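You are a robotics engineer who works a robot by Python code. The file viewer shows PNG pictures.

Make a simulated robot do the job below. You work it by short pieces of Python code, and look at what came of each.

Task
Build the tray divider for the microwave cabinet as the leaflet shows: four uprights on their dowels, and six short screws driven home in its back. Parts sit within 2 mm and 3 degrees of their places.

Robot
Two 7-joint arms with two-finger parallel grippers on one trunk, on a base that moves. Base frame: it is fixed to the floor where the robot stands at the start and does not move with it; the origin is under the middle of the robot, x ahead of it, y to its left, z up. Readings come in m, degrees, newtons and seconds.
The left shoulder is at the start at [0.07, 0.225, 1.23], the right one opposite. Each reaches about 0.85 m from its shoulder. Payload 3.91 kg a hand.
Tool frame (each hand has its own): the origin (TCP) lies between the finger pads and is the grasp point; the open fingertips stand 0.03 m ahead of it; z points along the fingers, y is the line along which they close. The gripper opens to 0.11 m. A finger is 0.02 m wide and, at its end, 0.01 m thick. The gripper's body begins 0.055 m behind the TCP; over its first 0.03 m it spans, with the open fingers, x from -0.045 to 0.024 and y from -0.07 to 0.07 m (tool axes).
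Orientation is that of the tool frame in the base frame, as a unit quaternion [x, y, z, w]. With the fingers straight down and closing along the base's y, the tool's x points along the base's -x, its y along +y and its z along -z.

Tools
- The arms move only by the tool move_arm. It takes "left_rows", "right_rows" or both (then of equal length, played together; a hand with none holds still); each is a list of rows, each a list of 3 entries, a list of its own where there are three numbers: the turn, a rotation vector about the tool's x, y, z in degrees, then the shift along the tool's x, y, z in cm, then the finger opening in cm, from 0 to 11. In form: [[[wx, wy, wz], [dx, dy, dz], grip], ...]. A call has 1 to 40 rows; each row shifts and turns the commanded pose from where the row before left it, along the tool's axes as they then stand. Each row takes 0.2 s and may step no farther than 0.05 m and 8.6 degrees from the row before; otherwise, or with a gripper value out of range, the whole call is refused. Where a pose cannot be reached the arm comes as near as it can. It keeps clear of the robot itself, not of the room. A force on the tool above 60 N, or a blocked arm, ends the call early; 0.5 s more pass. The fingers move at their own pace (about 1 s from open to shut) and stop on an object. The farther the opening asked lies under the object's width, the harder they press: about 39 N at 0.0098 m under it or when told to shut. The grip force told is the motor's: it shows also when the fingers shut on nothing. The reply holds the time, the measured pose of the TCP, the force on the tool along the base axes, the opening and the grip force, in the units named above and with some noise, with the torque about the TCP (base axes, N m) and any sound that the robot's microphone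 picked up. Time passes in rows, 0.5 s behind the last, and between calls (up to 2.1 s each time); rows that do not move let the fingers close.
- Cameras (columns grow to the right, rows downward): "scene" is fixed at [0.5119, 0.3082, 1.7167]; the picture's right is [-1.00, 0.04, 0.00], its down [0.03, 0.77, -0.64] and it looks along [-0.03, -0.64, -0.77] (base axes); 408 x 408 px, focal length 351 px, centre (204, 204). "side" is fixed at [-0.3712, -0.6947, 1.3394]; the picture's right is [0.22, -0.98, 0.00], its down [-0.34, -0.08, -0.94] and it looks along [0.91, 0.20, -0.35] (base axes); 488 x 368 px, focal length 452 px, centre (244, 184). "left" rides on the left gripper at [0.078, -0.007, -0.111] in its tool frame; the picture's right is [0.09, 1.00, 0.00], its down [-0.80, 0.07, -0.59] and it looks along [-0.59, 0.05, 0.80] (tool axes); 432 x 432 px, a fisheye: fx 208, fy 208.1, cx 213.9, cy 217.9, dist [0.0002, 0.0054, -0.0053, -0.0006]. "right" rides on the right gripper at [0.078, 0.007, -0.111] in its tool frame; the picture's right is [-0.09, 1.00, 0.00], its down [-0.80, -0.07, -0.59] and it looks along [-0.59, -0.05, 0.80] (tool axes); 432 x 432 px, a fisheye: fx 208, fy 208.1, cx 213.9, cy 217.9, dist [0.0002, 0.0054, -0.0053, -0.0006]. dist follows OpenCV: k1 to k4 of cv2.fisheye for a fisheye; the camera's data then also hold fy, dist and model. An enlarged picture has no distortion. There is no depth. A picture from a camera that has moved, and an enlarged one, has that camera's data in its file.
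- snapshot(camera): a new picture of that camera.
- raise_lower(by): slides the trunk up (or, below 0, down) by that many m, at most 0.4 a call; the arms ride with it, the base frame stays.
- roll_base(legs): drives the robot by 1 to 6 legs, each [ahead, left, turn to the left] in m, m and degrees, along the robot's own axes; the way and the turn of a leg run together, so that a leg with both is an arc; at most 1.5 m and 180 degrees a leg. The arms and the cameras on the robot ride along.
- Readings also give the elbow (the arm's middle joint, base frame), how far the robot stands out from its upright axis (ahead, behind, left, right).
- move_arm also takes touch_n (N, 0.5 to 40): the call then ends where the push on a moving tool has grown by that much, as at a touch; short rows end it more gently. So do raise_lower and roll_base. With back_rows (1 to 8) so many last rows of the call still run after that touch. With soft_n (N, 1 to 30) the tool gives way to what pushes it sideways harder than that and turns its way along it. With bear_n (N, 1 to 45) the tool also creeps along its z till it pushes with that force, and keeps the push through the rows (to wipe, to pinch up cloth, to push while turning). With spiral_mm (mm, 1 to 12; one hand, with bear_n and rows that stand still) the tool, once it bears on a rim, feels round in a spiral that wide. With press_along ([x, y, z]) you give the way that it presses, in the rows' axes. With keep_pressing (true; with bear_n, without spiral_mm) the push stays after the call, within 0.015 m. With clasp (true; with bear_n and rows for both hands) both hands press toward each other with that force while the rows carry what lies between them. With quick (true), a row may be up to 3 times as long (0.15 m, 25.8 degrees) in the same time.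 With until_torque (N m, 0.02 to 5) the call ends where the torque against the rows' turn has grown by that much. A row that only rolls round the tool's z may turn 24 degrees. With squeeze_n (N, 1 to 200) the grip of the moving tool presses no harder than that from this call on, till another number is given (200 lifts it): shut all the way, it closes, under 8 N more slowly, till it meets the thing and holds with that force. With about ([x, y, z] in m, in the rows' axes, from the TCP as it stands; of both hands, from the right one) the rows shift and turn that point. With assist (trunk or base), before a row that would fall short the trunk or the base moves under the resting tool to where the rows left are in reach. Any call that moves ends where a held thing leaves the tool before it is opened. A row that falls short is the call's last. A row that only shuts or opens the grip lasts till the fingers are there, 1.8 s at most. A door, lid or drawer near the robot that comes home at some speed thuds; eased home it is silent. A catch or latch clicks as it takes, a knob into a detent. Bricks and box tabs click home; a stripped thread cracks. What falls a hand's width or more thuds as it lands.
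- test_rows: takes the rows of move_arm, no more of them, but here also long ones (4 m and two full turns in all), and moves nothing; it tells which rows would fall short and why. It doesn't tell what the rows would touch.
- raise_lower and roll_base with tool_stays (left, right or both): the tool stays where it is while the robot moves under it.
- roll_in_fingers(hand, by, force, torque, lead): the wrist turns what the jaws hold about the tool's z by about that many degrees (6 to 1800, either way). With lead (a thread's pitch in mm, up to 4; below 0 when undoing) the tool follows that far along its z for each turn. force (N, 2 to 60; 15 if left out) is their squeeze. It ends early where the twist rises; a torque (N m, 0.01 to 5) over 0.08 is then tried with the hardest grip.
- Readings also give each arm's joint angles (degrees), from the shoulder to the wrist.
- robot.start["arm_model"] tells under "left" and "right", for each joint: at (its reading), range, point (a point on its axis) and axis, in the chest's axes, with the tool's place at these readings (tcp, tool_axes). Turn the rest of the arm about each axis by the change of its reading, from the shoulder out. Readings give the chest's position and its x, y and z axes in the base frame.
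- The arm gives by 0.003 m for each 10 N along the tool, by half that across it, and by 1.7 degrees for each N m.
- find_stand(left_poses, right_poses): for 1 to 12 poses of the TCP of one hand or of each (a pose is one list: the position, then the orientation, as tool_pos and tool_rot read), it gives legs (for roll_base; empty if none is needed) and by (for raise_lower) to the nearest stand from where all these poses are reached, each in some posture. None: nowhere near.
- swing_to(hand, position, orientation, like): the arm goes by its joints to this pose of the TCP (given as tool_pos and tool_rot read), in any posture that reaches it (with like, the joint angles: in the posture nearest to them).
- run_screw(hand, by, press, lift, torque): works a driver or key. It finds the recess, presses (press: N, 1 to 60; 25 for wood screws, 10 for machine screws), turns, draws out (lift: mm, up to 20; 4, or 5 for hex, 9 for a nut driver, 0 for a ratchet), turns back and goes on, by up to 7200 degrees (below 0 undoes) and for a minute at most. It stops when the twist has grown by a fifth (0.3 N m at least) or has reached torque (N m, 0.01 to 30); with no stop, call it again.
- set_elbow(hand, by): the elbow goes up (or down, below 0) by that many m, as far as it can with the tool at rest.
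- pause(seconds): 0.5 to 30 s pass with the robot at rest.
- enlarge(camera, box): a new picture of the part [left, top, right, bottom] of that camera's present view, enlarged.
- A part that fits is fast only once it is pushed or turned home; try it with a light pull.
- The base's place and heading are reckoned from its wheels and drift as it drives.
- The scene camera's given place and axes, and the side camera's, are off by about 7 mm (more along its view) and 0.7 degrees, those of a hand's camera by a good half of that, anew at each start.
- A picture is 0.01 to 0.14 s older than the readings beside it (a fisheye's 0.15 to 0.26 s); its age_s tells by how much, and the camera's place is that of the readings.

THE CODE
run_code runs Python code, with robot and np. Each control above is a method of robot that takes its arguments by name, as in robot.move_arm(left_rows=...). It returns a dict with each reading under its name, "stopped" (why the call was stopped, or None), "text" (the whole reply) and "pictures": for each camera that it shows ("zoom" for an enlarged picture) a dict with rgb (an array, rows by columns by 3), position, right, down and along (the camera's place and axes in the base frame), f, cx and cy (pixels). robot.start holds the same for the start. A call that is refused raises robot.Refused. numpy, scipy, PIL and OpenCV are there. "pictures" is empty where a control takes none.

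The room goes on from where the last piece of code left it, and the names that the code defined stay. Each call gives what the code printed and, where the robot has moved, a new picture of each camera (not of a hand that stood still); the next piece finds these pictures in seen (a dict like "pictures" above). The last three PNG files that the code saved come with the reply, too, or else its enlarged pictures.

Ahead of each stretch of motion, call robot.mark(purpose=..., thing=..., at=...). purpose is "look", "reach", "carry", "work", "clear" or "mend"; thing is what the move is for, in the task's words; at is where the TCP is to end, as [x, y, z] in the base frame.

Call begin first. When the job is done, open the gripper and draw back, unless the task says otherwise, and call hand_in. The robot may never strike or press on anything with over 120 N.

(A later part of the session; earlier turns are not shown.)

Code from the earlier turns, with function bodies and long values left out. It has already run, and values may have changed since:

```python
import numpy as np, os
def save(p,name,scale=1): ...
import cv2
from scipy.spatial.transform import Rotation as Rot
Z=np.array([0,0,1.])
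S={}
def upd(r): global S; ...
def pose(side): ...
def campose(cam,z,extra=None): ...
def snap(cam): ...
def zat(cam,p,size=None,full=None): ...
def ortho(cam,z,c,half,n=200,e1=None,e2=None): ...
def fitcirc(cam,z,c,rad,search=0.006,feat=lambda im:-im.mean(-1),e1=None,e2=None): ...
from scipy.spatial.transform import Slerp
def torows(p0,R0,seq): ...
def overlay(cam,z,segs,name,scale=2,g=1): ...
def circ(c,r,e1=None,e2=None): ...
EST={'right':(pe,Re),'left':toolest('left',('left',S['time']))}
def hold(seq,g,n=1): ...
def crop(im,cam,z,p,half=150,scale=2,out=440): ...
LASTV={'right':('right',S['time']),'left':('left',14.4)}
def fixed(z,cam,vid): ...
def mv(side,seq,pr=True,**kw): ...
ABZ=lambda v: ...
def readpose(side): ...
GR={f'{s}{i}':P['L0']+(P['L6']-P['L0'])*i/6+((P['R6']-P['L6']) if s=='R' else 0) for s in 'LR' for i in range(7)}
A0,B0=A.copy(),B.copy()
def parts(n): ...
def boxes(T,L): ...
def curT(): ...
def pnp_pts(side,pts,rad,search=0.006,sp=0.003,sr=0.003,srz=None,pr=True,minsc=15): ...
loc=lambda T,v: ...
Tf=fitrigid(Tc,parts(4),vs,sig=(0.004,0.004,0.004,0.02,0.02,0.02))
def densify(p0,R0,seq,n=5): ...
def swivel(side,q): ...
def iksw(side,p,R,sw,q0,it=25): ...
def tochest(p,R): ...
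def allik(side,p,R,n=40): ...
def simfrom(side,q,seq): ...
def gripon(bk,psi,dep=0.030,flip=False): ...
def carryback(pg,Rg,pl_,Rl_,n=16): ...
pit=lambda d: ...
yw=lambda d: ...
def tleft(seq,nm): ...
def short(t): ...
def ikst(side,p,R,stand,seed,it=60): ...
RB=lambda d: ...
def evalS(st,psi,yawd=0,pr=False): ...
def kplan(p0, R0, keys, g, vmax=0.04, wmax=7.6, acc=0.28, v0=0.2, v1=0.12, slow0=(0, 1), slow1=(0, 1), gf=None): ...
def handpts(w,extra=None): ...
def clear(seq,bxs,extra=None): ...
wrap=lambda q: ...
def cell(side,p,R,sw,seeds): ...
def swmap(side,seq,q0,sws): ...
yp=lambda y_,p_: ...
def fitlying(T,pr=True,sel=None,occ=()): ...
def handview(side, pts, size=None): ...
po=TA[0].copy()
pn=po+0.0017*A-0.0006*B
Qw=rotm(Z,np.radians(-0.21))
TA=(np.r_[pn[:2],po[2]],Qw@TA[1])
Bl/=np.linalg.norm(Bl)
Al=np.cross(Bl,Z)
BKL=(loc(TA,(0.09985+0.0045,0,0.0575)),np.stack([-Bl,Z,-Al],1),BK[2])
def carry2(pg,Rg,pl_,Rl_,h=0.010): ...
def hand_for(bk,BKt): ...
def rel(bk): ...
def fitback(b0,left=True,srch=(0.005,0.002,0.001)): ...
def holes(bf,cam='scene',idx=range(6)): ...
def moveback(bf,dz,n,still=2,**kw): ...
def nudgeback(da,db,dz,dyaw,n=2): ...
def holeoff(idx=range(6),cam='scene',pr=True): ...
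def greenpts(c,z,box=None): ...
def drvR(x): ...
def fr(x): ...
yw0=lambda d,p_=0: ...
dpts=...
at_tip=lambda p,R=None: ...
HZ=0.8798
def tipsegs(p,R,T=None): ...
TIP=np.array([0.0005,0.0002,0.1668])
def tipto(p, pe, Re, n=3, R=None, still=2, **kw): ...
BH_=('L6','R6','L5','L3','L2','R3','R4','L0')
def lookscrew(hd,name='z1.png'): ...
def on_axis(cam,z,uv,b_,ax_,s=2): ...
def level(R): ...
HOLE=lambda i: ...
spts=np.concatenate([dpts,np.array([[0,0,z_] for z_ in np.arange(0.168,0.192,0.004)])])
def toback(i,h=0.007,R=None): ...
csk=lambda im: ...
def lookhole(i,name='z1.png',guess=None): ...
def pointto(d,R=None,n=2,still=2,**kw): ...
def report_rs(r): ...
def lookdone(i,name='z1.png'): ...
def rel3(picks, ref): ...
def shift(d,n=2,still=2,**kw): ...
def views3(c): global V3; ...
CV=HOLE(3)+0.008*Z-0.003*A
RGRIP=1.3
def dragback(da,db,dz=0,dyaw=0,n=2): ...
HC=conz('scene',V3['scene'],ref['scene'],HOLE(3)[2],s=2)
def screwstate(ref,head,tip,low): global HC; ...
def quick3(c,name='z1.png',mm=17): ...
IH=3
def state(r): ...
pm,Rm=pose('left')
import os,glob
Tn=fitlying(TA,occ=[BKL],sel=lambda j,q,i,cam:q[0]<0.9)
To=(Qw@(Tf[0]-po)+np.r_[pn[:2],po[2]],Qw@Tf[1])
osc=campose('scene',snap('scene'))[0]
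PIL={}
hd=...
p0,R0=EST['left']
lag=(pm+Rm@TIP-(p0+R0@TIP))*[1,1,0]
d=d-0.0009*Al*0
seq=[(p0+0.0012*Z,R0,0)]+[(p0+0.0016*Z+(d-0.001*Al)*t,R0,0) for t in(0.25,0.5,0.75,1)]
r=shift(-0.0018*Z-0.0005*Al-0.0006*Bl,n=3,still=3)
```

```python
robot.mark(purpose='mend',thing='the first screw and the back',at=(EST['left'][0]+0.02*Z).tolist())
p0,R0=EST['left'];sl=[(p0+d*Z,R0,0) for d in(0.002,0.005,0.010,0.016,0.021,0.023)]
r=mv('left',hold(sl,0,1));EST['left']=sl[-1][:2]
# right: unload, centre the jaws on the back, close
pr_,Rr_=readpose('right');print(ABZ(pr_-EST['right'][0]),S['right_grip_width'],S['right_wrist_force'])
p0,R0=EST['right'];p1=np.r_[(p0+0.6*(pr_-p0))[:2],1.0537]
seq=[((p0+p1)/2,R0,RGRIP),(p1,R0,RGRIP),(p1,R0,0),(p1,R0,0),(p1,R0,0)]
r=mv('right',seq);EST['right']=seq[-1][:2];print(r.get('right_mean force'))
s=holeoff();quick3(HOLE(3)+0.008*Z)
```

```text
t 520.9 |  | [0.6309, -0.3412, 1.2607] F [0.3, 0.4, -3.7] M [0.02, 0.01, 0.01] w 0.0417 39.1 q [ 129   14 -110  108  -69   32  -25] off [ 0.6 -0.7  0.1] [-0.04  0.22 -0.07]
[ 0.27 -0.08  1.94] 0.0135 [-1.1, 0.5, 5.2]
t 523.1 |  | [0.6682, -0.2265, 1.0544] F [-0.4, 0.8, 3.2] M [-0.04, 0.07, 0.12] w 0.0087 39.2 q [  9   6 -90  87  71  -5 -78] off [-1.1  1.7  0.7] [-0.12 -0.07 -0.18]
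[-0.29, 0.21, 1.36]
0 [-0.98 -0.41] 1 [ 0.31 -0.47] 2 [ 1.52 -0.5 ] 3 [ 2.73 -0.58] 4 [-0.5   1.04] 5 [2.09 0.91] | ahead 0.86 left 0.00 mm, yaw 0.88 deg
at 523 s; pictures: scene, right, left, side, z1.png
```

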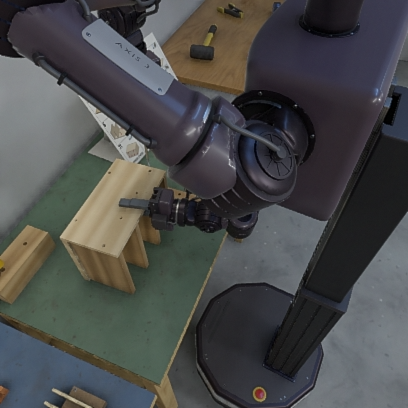

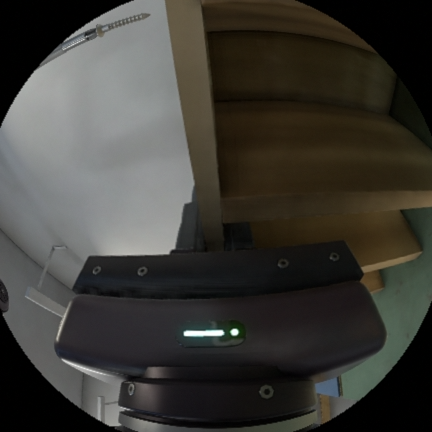

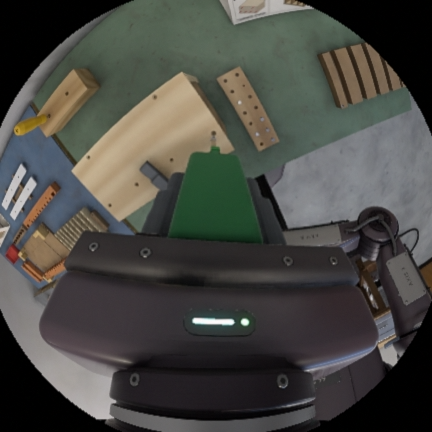

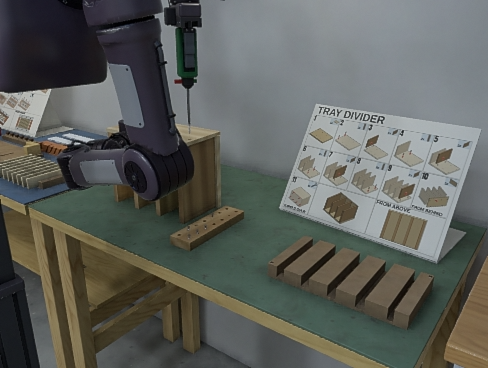

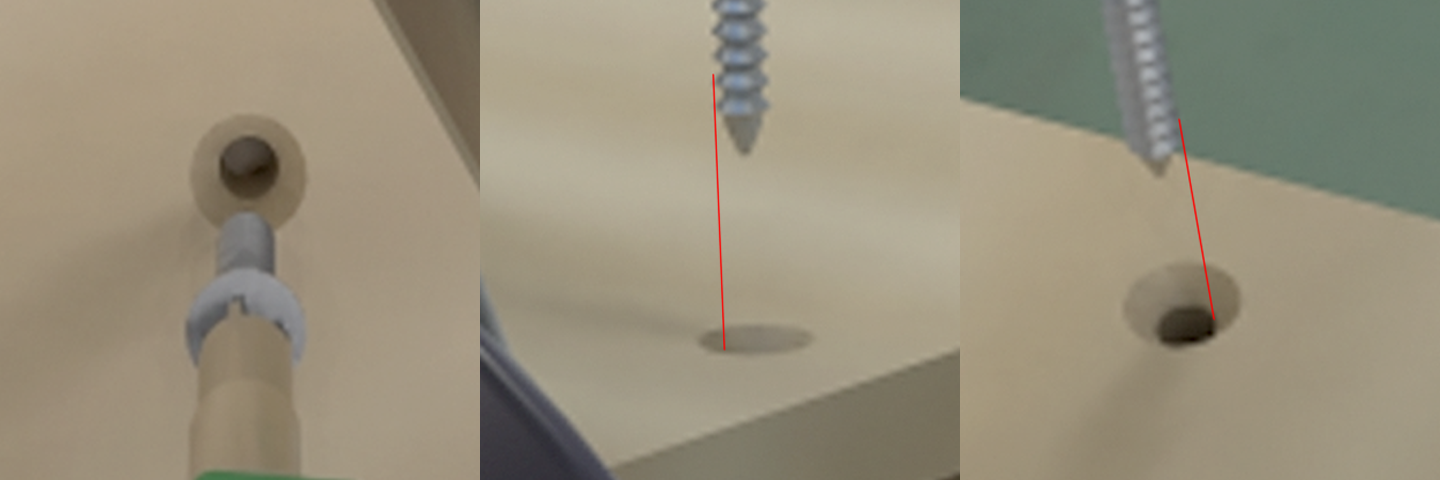

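```python
def through(i,name='z1.png',guess=None,n=6):
    c=HOLE(i) if guess is None else guess;zs_=[handview('left',[c],24)[0][1] for k in range(1)];z=zs_[0]
    p,r_,e,sc=fitcirc('left',z,c,0.0042,0.004,feat=lambda im:np.minimum(csk(im),45))
    fl=p-0.009*Z;acc=[ortho('left',z,fl,0.005,500,-Bl,-Al).astype(float)]
    for k in range(n-1):
        z2=handview('left',[c],24)[0][1];p2=fitcirc('left',z2,p,0.0042,0.002,feat=lambda im:np.minimum(csk(im),45))[0];acc.append(ortho('left',z2,p2-0.009*Z,0.005,500,-Bl,-Al).astype(float))
    im=np.mean(acc,0);im=np.clip((im/150)**0.8*255,0,255).astype(np.uint8);im2=im.copy()
    cv2.circle(im2,(250,250),75,(255,0,0),1,cv2.LINE_AA);cv2.circle(im2,(250,250),112,(0,255,0),1,cv2.LINE_AA);cv2.drawMarker(im2,(250,250),(255,0,0))
    save(np.hstack([im,im2]),name);print('r %.2f e %.2f'%(r_*1000,e*1000));return p
_=through(3,guess=HOLE(3)+0.0027*Al-0.0006*Bl)
```

```text
r 4.25 e 0.05
at 523 s; pictures: z1.png
```

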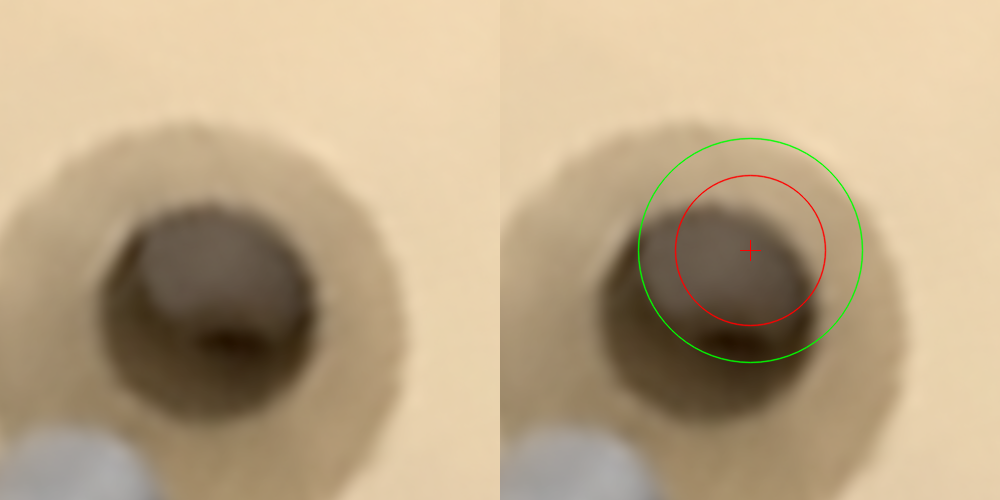

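```python
TG=np.array([0.00005,-0.0002,np.radians(-0.19)])
nudgeback(-0.65,0.2,0.6,-1.25,n=3);s=holeoff();print((s-TG)*[1000,1000,57.3])
```

```text
t 524.4 |  | [0.6689, -0.2265, 1.0546] F [0.4, -0.8, -0.6] M [-0.09, -0.01, 0.01] w 0.0087 39.0 q [  9   5 -90  86  72  -5 -78] off [-0.1  0.4  0.3] [-0.17 -0.01 -0.26]
[-0.4, 0.1, -0.5] [-0.01, -0.03, -0.01]
0 [1.38 0.22] 1 [0.98 0.12] 2 [0.56 0.14] 3 [ 0.14 -0.03] 4 [ 1.01 -0.25] 5 [ 0.22 -0.46] | ahead 0.72 left -0.04 mm, yaw -0.29 deg
[ 0.6676  0.1578 -0.0952]
at 525 s; pictures: scene, side, 2067_zoom.png, 2068_zoom.png, 2069_zoom.png
```

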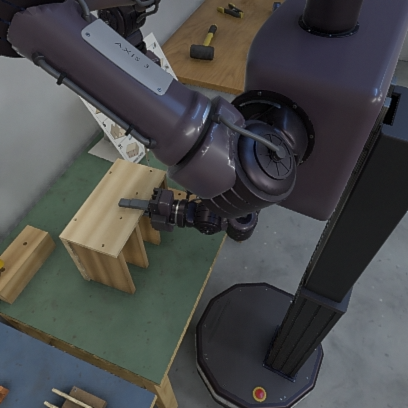

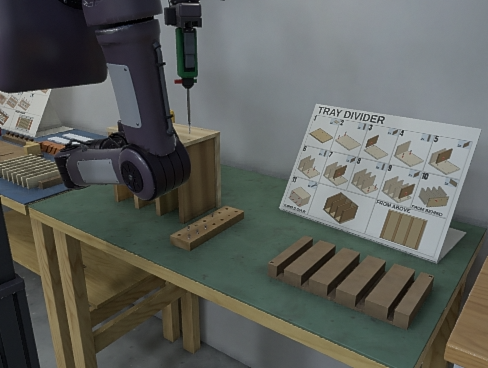

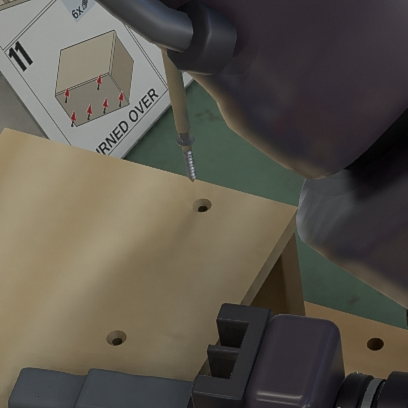

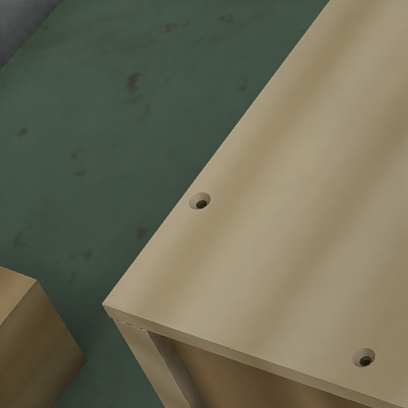

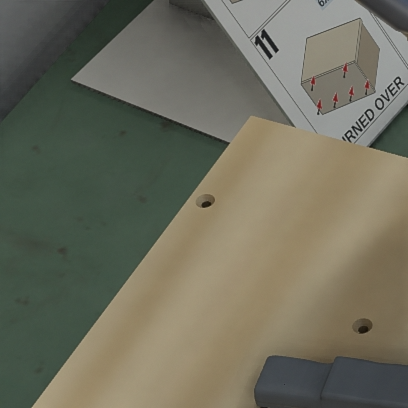

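```python
nudgeback(-0.8,-0.15,0.0,0.05,n=2);s=holeoff();print((s-TG)*[1000,1000,57.3]);_=through(3)
```

```text
t 526.1 |  | [0.6684, -0.2265, 1.0547] F [1.1, -1.1, -0.8] M [-0.08, 0.01, 0.0] w 0.0087 39.0 q [  8   6 -90  86  72  -5 -78] off [0.2 0.3 0.4] [-0.16  0.11 -0.2 ]
[0.6, -1.2, 0.2] [-0.02, 0.02, 0.02]
0 [ 0.65 -0.13] 1 [ 0.4  -0.14] 2 [ 0.04 -0.24] 3 [-0.25 -0.35] 4 [ 0.29 -0.45] 5 [-0.22 -0.64] | ahead 0.15 left -0.33 mm, yaw -0.20 deg
[ 0.1019 -0.1255 -0.0149]
r 4.27 e 0.04
at 527 s; pictures: scene, side, z1.png
```

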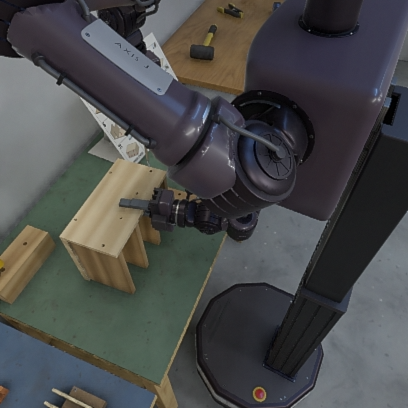

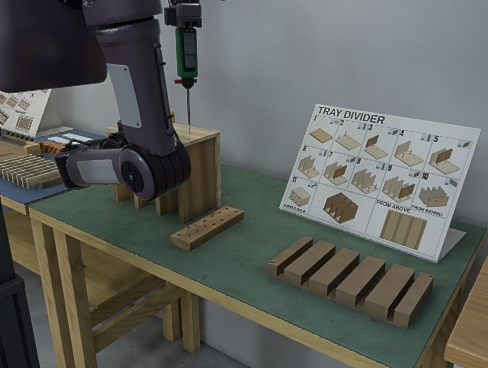

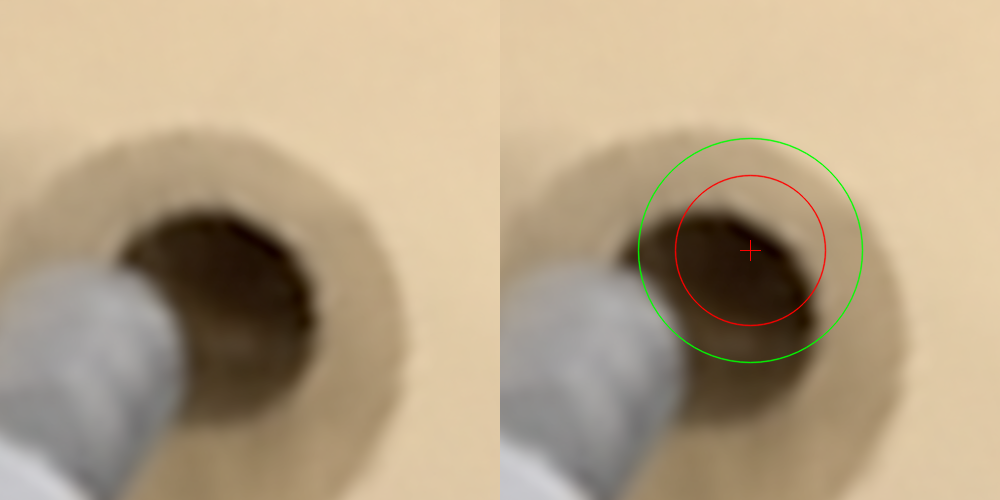

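```python
p0,R0=EST['right'];robot.mark(purpose='work',thing='the back, held down with one pad',at=(p0-0.002*Z).tolist())
seq=[(p0,R0,RGRIP)]+[(p0-d*Z,R0,RGRIP) for d in(0.0015,0.003,0.005,0.007,0.0085)]
r=mv('right',hold(seq,RGRIP,2));EST['right']=seq[-1][:2];print(r.get('right_mean force'))
s=holeoff();print((s-TG)*[1000,1000,57.3]);pm,Rm,ph=lookhole(3)
```

```text
t 529.5 |  | [0.6673, -0.2255, 1.0509] F [-4.2, 1.0, 14.0] M [-0.12, 0.12, 0.02] w 0.0145 6.7 q [  8   5 -90  85  71  -5 -77] off [-0.9  1.3  5.1] [ 0.1  -0.21 -0.36]
[-2.95, 0.17, 14.31]
0 [ 0.47 -0.11] 1 [ 0.23 -0.14] 2 [-0.04 -0.19] 3 [-0.31 -0.26] 4 [ 0.24 -0.44] 5 [-0.22 -0.62] | ahead 0.06 left -0.29 mm, yaw -0.19 deg
[ 0.011  -0.0945  0.0042]
hole seen [-1.21 -0.1   0.  ] r 4.31 e 0.05 sc 25 | point - hole [ 3.04 -1.62 12.88]
at 530 s; pictures: scene, right, side, z1.png
```

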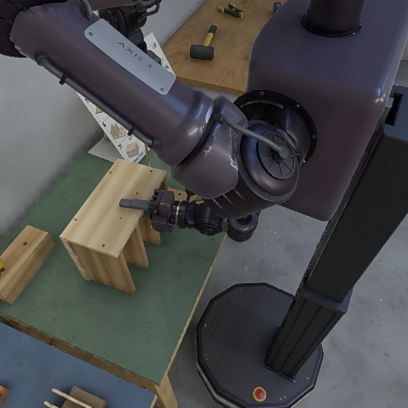

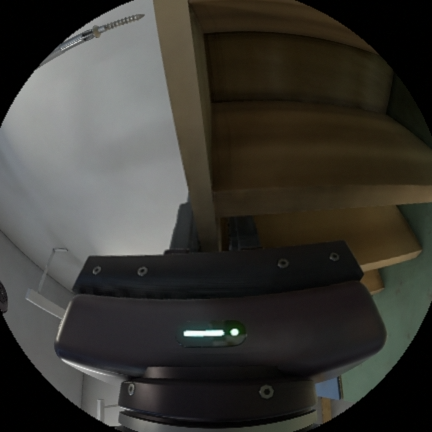

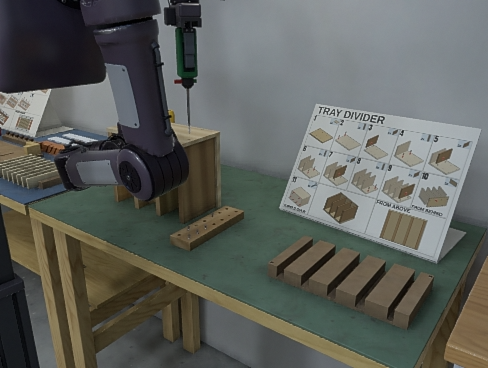

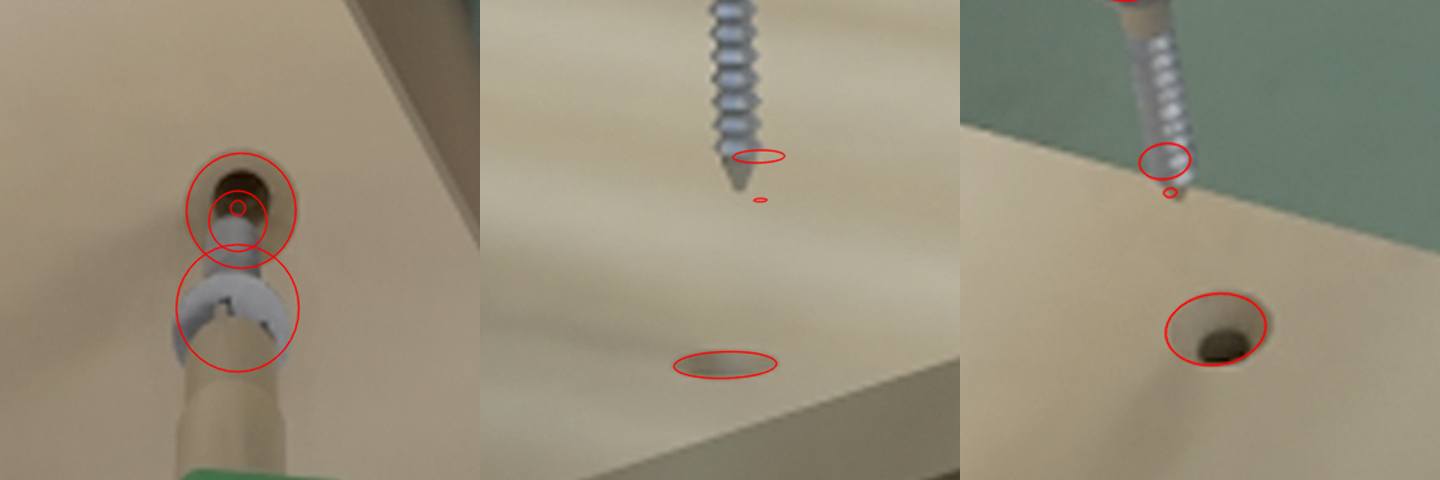

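```python
TIP=np.array([-0.0013,0.0001,0.1663]);STIP=np.array([-0.0014,0.0001,0.1893])
robot.mark(purpose='carry',thing='the first screw',at=(HOLE(3)+0.003*Z-Rm@STIP).tolist())
r=pointto(ph+0.003*Z-(pm+Rm@STIP),n=3);r=upd(robot.pause(seconds=0.5))
pm,Rm,ph=lookhole(3,guess=ph)
```

```text
t 530.7 |  | [0.6295, -0.3394, 1.2508] F [-0.9, -0.4, -3.4] M [0.03, -0.01, 0.04] w 0.0417 39.1 q [ 127   14 -110  108  -68   31  -25] off [0.5 0.1 0.6] [-0.06 -0.03  0.03]
hole seen [-0.95  0.15  0.  ] r 4.01 e 0.21 sc 22 | point - hole [0.9  0.3  3.11]
at 531 s; pictures: scene, left, side, z1.png
```

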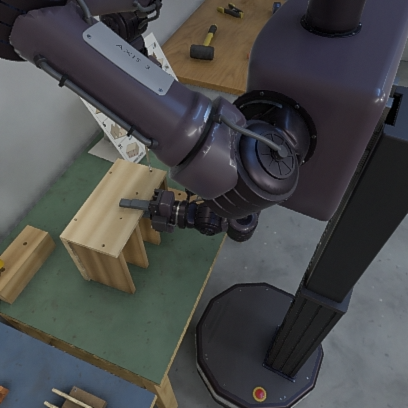

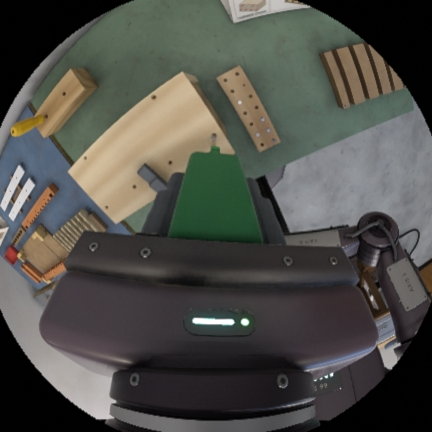

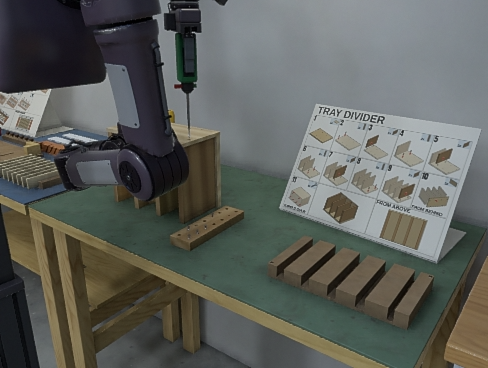

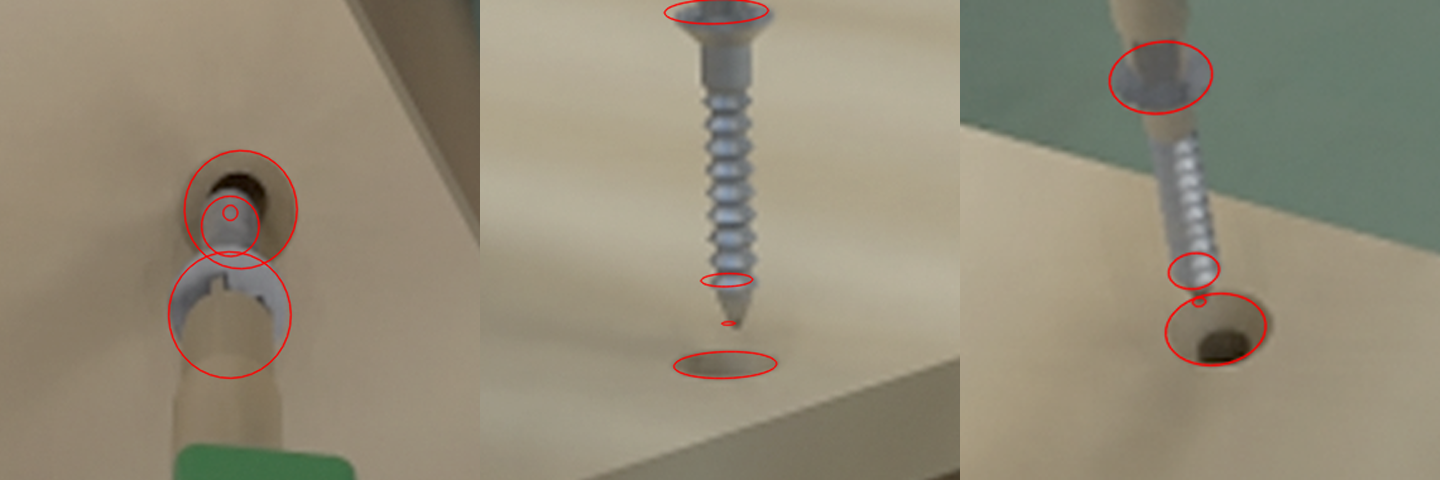

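```python
TIP=np.array([-0.0009,0.0001,0.1666]);STIP=np.array([-0.001,0.0001,0.1896])
p0,R0=EST['left'];d=-0.0011*Al
seq=[(p0+d,R0,0)]+[(p0+d-x/1000*Z,R0,0) for x in(1.5,4,7,9.5,11,12,13,14,15,16,17)]
r=mv('left',seq,touch_n=2.5)
if r['stopped']: EST['left']=readpose('left')
pm,Rm=readpose('left');print('bit',ABZ(pm+Rm@TIP-HOLE(3)),'point',ABZ(pm+Rm@STIP-HOLE(3)));quick3(HOLE(3)+0.008*Z)
```

```text
t 534.3 | stopped in row 12 (left hand): the force on the tool changed | [0.6298, -0.3394, 1.2362] F [-0.5, 0.2, -1.9] M [-0.01, -0.03, 0.01] w 0.0417 38.7 q [ 126   14 -111  109  -67   29  -24] off [ 1.8 -0.4  3. ] [-0.04  0.22 -0.13]
bit [-0.74 -0.02 11.23] point [ -0.85   0.08 -11.77]
at 534 s; pictures: scene, left, side, z1.png
```

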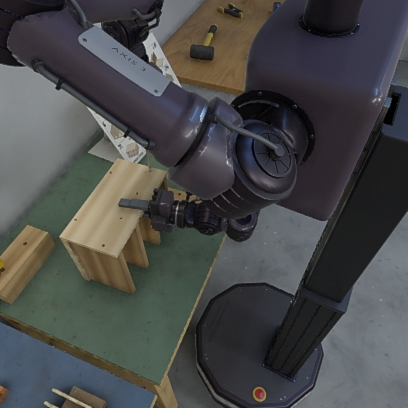

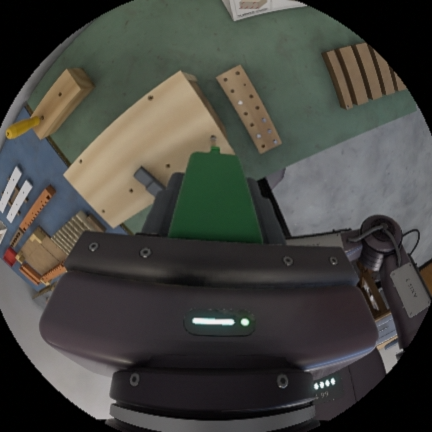

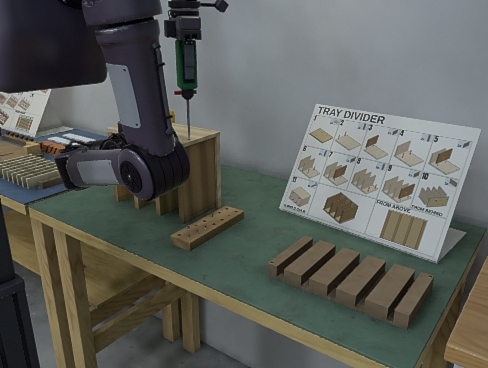

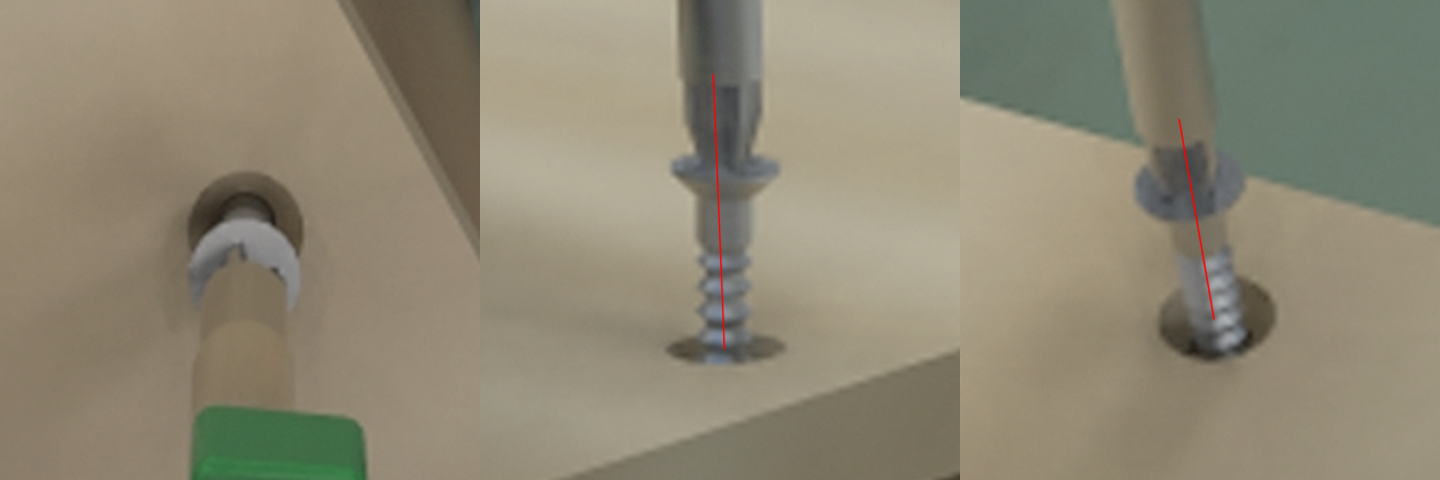

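```python
robot.mark(purpose='work',thing='the first screw, started in its pilot hole',at=(HOLE(3)+0.007*Z-Rm@TIP).tolist())
r=shift(-0.006*Z,n=4,still=4);state(r);quick3(HOLE(3)+0.008*Z)
```

```text
t 535.9 |  | [0.6282, -0.34, 1.2351] F [0.7, -0.5, 6.3] M [0.11, 0.06, 0.11] w 0.0417 38.9 q [ 126   14 -111  109  -67   28  -24] off [-1.5 -0.8  4.7] [0.04 0.02 0.2 ]
mean F [-0.03, 0.88, 8.03] M [0.11, 0.06, 0.11] bit [-2.17 -0.76  9.8 ] cmd [-0.74 -0.02  5.23]
at 539 s; pictures: scene, side, z1.png
```

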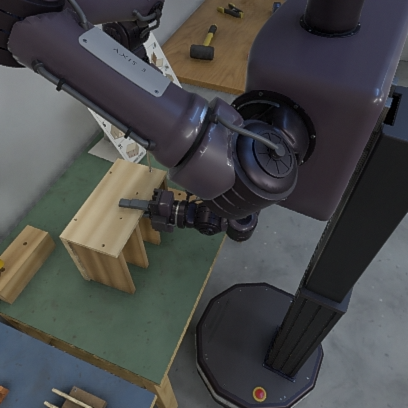

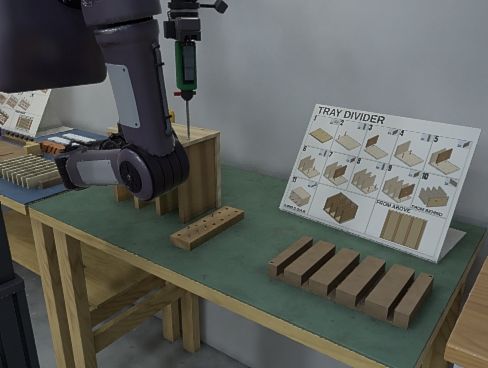

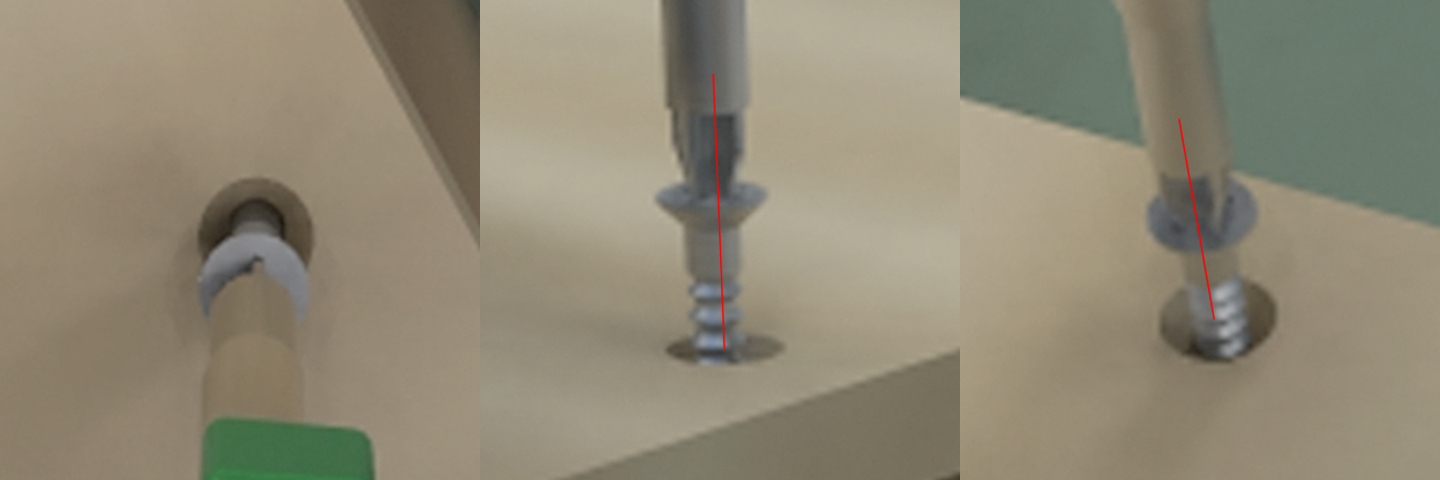

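```python
r=shift(0.0098*Z,n=3,still=1);state(r)
robot.mark(purpose='work',thing='the first screw, driven home',at=(HOLE(3)-0.002*Z-Rm@TIP).tolist())
r=upd(robot.run_screw(hand='left',by=7200,press=25,lift=4));report_rs(r)
EST['left']=readpose('left');pm,Rm=EST['left'];print('bit - hole',ABZ(pm+Rm@TIP-HOLE(3)),np.degrees(np.cross(Rm[:,2],-Z)).round(2))
quick3(HOLE(3)+0.004*Z);s=holeoff(idx=(0,1,2,4,5));print((s-TG)*[1000,1000,57.3])
```

```text
t 541.5 |  | [0.6283, -0.3388, 1.2402] F [-0.2, -0.8, -2.4] M [0.01, 0.01, 0.0] w 0.0417 39.0 q [ 126   14 -111  109  -68   29  -24] off [-1.4  0.4 -0. ] [ 0.04  0.02 -0.05]
mean F None M [0.01, 0.01, 0.0] bit [-1.98  0.1  15.17] cmd [-0.74 -0.02 15.03]
t 565.3 the driver has come to a stand: the screw is home, or wants a harder push F [0.2, -1.0, -3.5] M [-0.18, 0.05, -0.03] w 0.0417 q [ 124   14 -111  110  -68   27  -22] right F [0.5, -0.5, 3.4]
   > turned: 0.0
   > stopped: the driver has come to a stand: the screw is home, or wants a harder push
bit - hole [-1.29 -0.2  -0.96] [-0.11  0.11  0.  ]
0 [0.63 0.05] 1 [0.38 0.01] 2 [-0.01  0.03] 4 [ 0.36 -0.37] 5 [-0.23 -0.54] | ahead 0.12 left -0.14 mm, yaw -0.25 deg
[ 0.0717  0.0643 -0.0554]
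at 565 s; pictures: scene, left, side, z1.png
```

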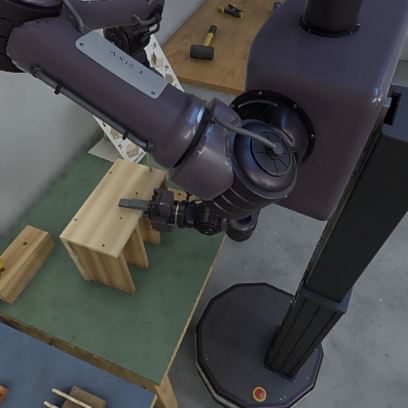

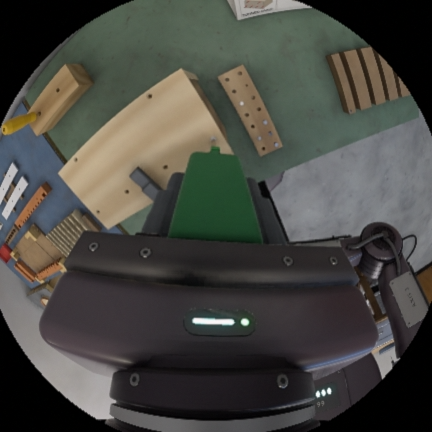

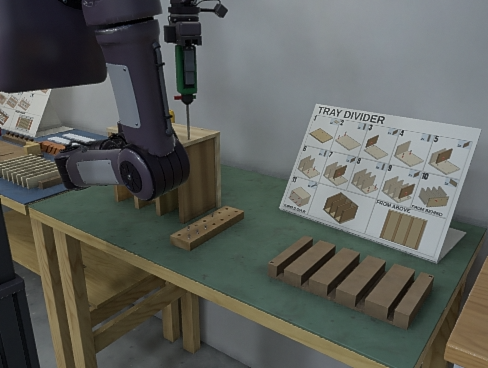

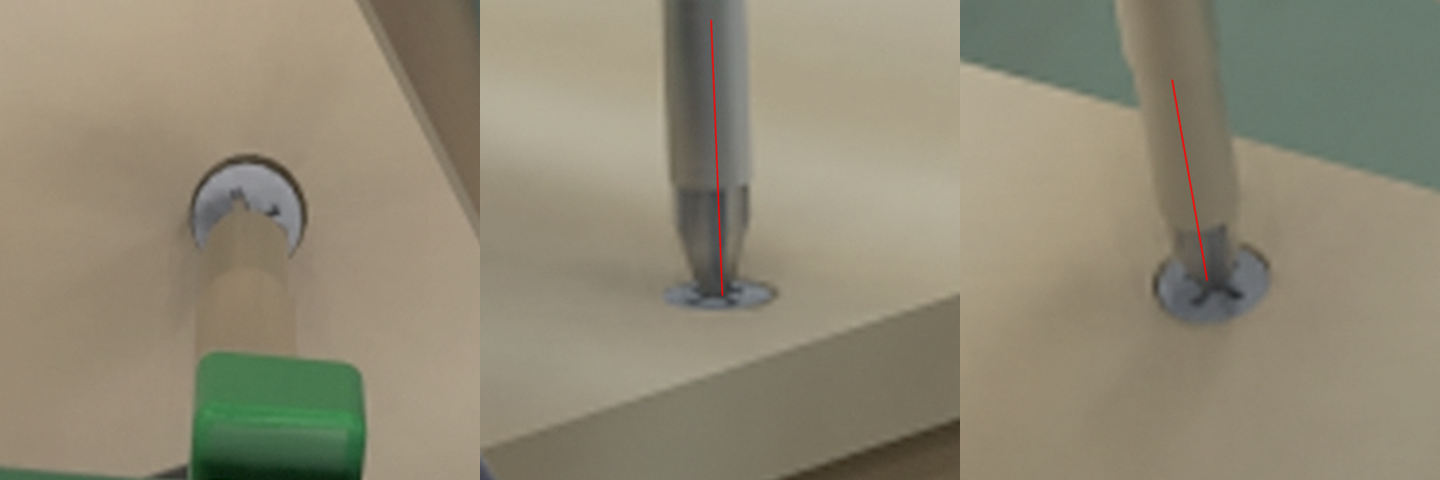

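```python
SCR=['L1','L4','R0','R1','R2'];HD={}
pe,Re=pnp_pts('left',[GR[k] for k in BH_],0.0045);vid=LASTV['left'];fl=snap('left');fs=snap('side');ims=[]
def headfit(k,z,cam='left',guess=None,search=0.003):
    c=GR[k]*[1,1,0]+HZ*Z if guess is None else guess
    return fitcirc(cam,z,c,0.004,search,feat=lambda im:(im[...,2]-im[...,0]))
for k in SCR:
    c=GR[k]*[1,1,0]+HZ*Z;z=fixed(zat('left',c,size=24,full=fl),'left',vid);p,r_,e,sc=headfit(k,z);HD[k]=p;print(k,ABZ(p-c),'r %.2f e %.2f sc %d'%(r_*1000,e*1000,sc))
    zs=zat('side',c,size=24,full=fs)
    ims.append(np.vstack([crop(overlay('left',z,[circ(p,0.004)],None,2,0.8),'left',z,c,70,2,280),crop(overlay('side',zs,[circ(p,0.004)],None,2,0.8),'side',zs,c,130,2,280)]))
save(np.hstack(ims),'z1.png')
```

```text
pnp 8 turn [-0.02  0.06 -0.04] shift [ 0.66  0.59 -0.02] res 0.21
L1 [ 1.07 -1.09  0.  ] r 3.92 e 0.04 sc 50
L4 [-0.28 -1.21  0.  ] r 3.90 e 0.02 sc 37
R0 [-0.68 -0.93  0.  ] r 3.84 e 0.03 sc 67
R1 [-0.72  1.11  0.  ] r 3.86 e 0.03 sc 56
R2 [-0.76  1.14  0.  ] r 3.89 e 0.02 sc 58
at 565 s; pictures: z1.png
```

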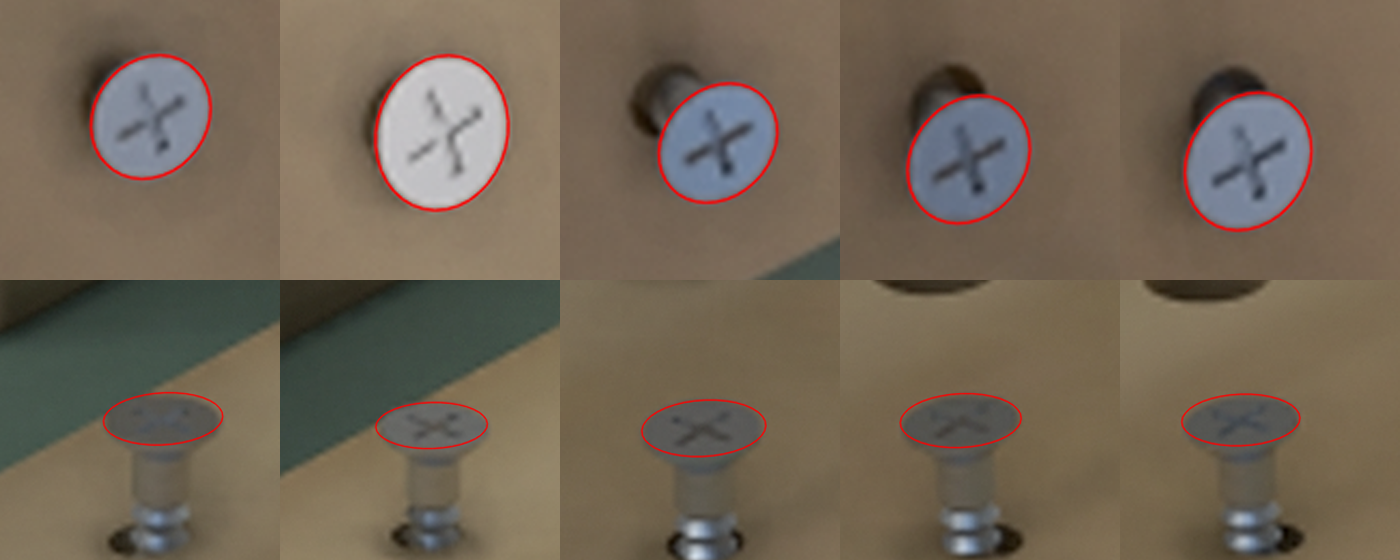

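```python
def yawof(R): return np.degrees(np.arctan2(R[:,0]@B0,R[:,0]@A0))
def toblock(k,yaw,h=0.0045):
    p0,R0=EST['left'];R=yw0(yaw);tg=HD[k]+h*Z-R@TIP;d=(tg-p0)*[1,1,0];L=np.linalg.norm(d);u=d/L;Rh=Slerp([0,1],Rot.from_matrix([R0,R]));top=p0[2]+0.024
    keys=[(p0+0.012*Z,R0),(np.r_[(p0+min(0.02,0.25*L)*u)[:2],top],Rh(0.1).as_matrix()),(np.r_[(tg-0.02*u-0.004*B0)[:2],top-0.004],Rh(0.55).as_matrix()),(np.r_[(tg-0.006*B0)[:2],top-0.05],Rh(0.9).as_matrix()),(tg+0.05*Z-0.002*B0,R),(tg,R)]
    return hold(kplan(p0,R0,keys,0,vmax=0.036,acc=0.25,slow0=(0.008,0.008),slow1=(0.022,0.01)),0,2),tg
def goblock(k,yaw,nm):
    sl,tg=toblock(k,yaw);cl=clear([(p,R,4.2) for p,R,g in sl],boxes(TA,parts(4))+[BKL],dpts);print(len(sl),cl)
    t=robot.test_rows(left_rows=torows(*EST['left'],sl));print(t['text']);assert 'every row' in t['text'] and cl[2:].min()>=8
    robot.mark(purpose='reach',thing=nm,at=tg.tolist())
    r=mv('left',sl);r=upd(robot.pause(seconds=0.6));return lookscrew(HD[k])
print(yawof(Rm))
pe,Re=goblock('L4',-8,'the second screw in the block')
```

```text
-34.248914784992486
15 [ 6 16 23 32 46 56 51 32 19 15 14 14 14 14 14]
every row is in reach
t 568.4 |  | [0.6033, -0.4021, 1.0505] F [-0.2, 0.5, -2.7] M [0.0, -0.01, -0.01] w 0.0417 38.8 q [ 100   -4 -120   90  -60   10    2] off [-1.3 -1.6 -0.4] [ 0.44 -0.12 -0.22]
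pnp 5 turn [-0.01  0.03  0.05] shift [1.15 0.68 0.82] res 0.13
tip - head [0.66 0.28 5.69]
at 569 s; pictures: scene, left, side, z1.png
```

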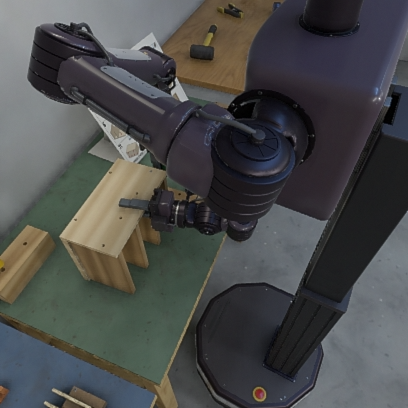

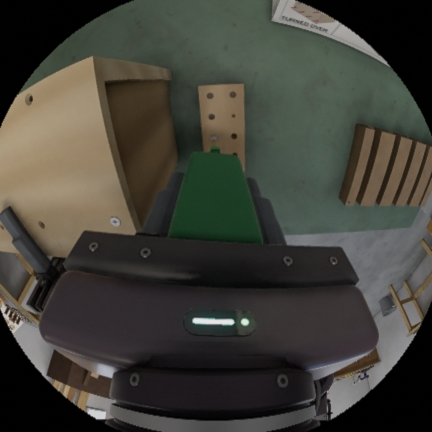

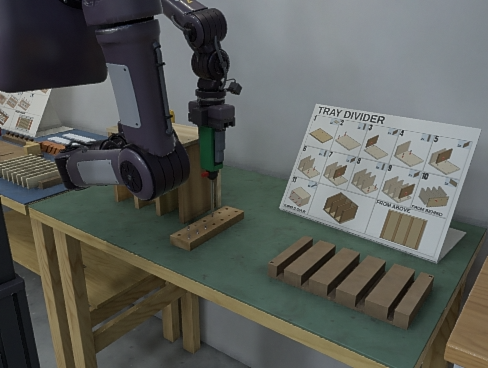

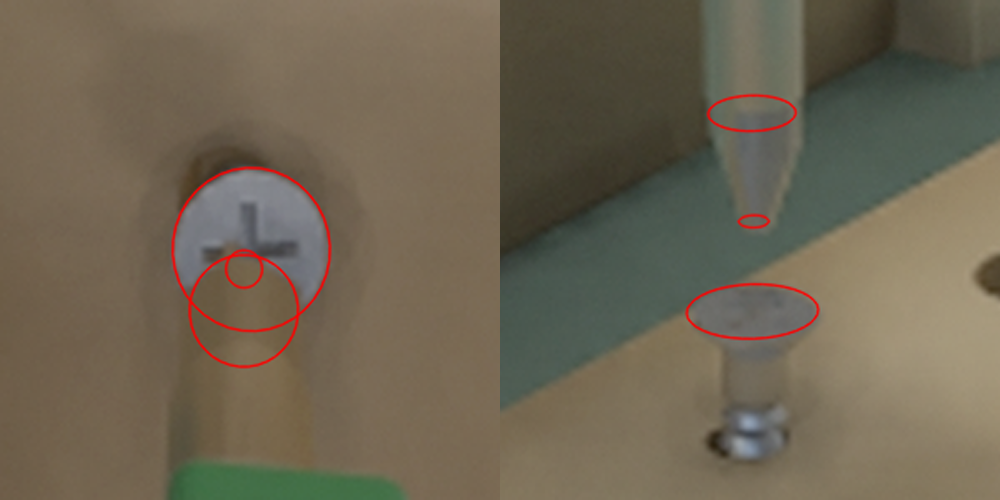

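```python
TIP=np.array([-0.0008,0.0001,0.1672]);STIP=np.array([-0.0009,0.0001,0.1902])
def seat(k,pe,Re,extra=np.zeros(3)):
    p0,R0=EST['left'];d=HD[k]-(pe+Re@TIP)+extra;dl=d*[1,1,0];h=-d[2]
    robot.mark(purpose='work',thing='a screw, taken onto the bit',at=(HD[k]-0.002*Z-Re@TIP).tolist())
    seq=[(p0+dl-x*Z,R0,0) for x in(0.3*h,0.7*h,h,h+0.0012,h+0.0024,h+0.0034)]
    r=mv('left',hold(seq,0,2));EST['left']=seq[-1][:2];print(r.get('left_mean force'));return lookscrew(HD[k])
pe,Re=seat('L4',pe,Re)
```

```text
t 570.7 |  | [0.6029, -0.403, 1.0441] F [0.4, -0.6, 3.3] M [0.02, 0.05, 0.01] w 0.0417 39.5 q [  99   -4 -121   89  -59   10    3] off [-0.5 -2.   1.8] [ 0.37 -0.22  0.33]
[0.4, -0.46, 1.43]
pnp 4 turn [-0.    0.02  0.04] shift [1.74 1.27 0.9 ] res 0.16
tip - head [-0.25  0.79 -2.31]
at 571 s; pictures: scene, left, side, z1.png
```

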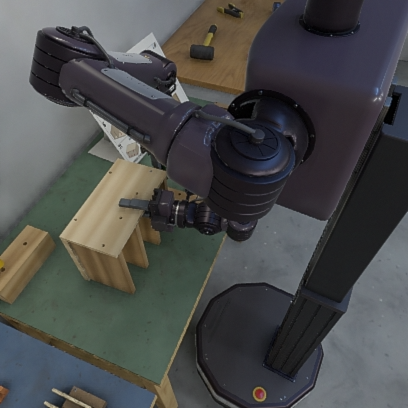

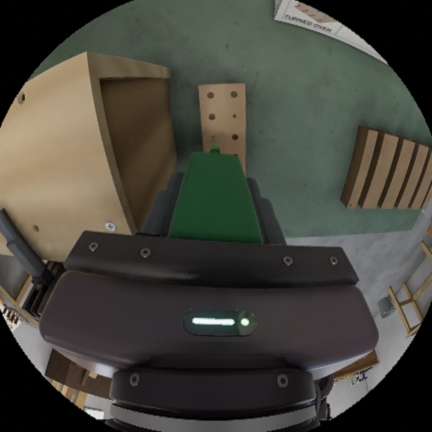

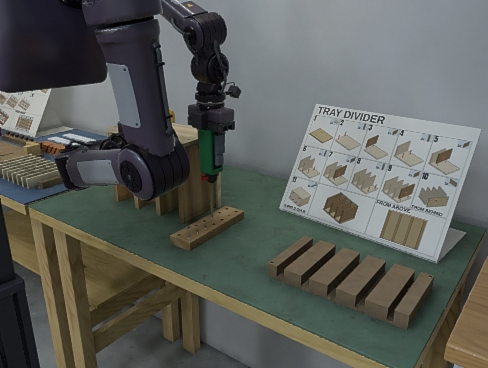

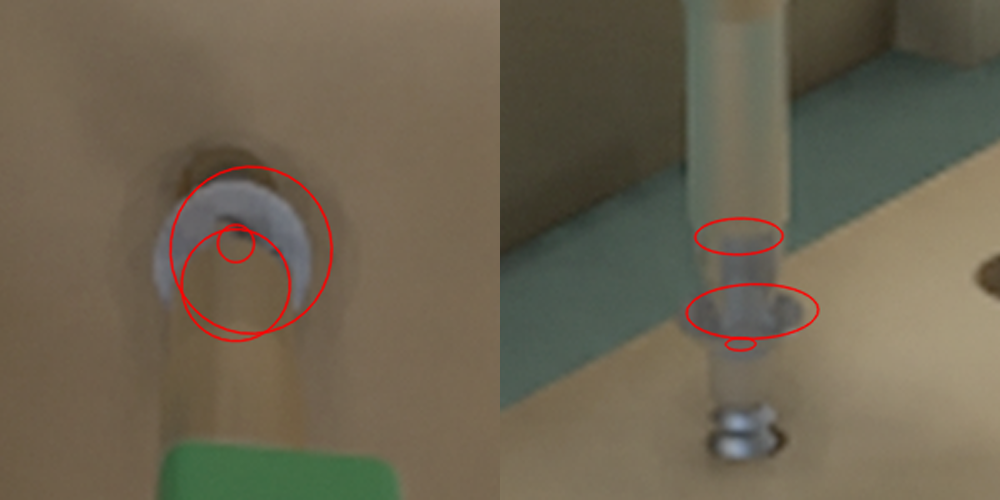

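```python
def rhand():
    p,R=pose('right');return [(p+R@[0,0,-0.0125],R,np.array([0.022,0.056,0.088])),(p+R@[-0.01,0,-0.1],R,np.array([0.07,0.14,0.09])),(p+R@[0.08,0,-0.12],R,np.array([0.06,0.05,0.05]))]
def toback(i,h=0.005,yaw=None,via=0.0):
    p0,R0=EST['left'];R=yw0(yawof(R0) if yaw is None else yaw);tg=HOLE(i)+h*Z-R@STIP;top=tg[2]+0.02;d=(tg-p0)*[1,1,0];L=np.linalg.norm(d);u=d/L
    Rh=Slerp([0,1],Rot.from_matrix([R0,R]));r_=lambda t:Rh(t).as_matrix()
    keys=[(p0+0.03*Z,R0),(np.r_[(p0-0.003*B0+0.25*via*A0)[:2],top-0.07],r_(0.4)),(np.r_[(p0+min(0.03,0.3*L)*u+0.6*via*A0)[:2],top-0.008],r_(0.7))]
    if L>0.14: keys.append((np.r_[(p0+0.55*d+via*A0)[:2],top],r_(0.9)))
    keys+=[(np.r_[(tg-0.018*u+0.2*via*A0)[:2],top-0.004],R),(tg,R)]
    return hold(kplan(p0,R0,keys,0,vmax=0.036,acc=0.24,slow0=(0.02,0.011),slow1=(0.02,0.01)),0,2),tg
def goback(i,nm,yaw=None,via=0.0,obs=()):
    global IH
    IH=i;sl,tg=toback(i,yaw=yaw,via=via);sq=[(p,R,4.2) for p,R,g in sl];cl=clear(sq,boxes(TA,parts(4))+[BKL]+list(obs),spts);print(len(sl),cl)
    t=robot.test_rows(left_rows=torows(*EST['left'],sl));print(t['text']);assert 'every row' in t['text'] and cl[:-4].min()>=8
    robot.mark(purpose='carry',thing=nm,at=tg.tolist())
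    r=mv('left',sl);r=upd(robot.pause(seconds=0.6));print('right',r['right_wrist_force']);return lookhole(i)
pm,Rm,ph=goback(0,'the second screw',via=0.065,obs=rhand())
s=holeoff(idx=(0,1,2,4,5));print((s-TG)*[1000,1000,57.3]);_=through(0,'z2.png',guess=ph)
```

```text
23 [16 14 14 19 33 51 54 48 36 22 25 26 27 27 27 26 25 23 19 13  7  7  7]
every row is in reach
t 576.2 |  | [0.7237, -0.1157, 1.2547] F [-0.1, -0.7, -3.5] M [-0.04, 0.03, 0.0] w 0.0417 38.9 q [ 148   56 -133  130  -78   27  -26] off [-1.  -1.   0.9] [0.25 0.05 0.19]
right [-0.4, 0.7, 1.7]
hole seen [-0.38 -0.62  0.  ] r 4.26 e 0.05 sc 23 | point - hole [-0.74 -0.45  6.25]
Traceback (most recent call last):
  File "code195", line 17, in <module>
    s=holeoff(idx=(0,1,2,4,5));print((s-TG)*[1000,1000,57.3]);_=through(0,'z2.png',guess=ph)
  File "code135", line 7, in holeoff
    a=np.array(a);d=np.array(d);J=np.concatenate([np.array([[1,0,-x[1]],[0,1,x[0]]]) for x in a]);s=np.linalg.lstsq(J,d.ravel(),rcond=None)[0]
                                  ~~~~~~~~~~~~~~^^^^^^^^^^^^^^^^^^^^^^^^^^^^^^^^^^^^^^^^^^^^^^^^^
ValueError: need at least one array to concatenate
at 577 s; pictures: scene, left, side, z1.png
```

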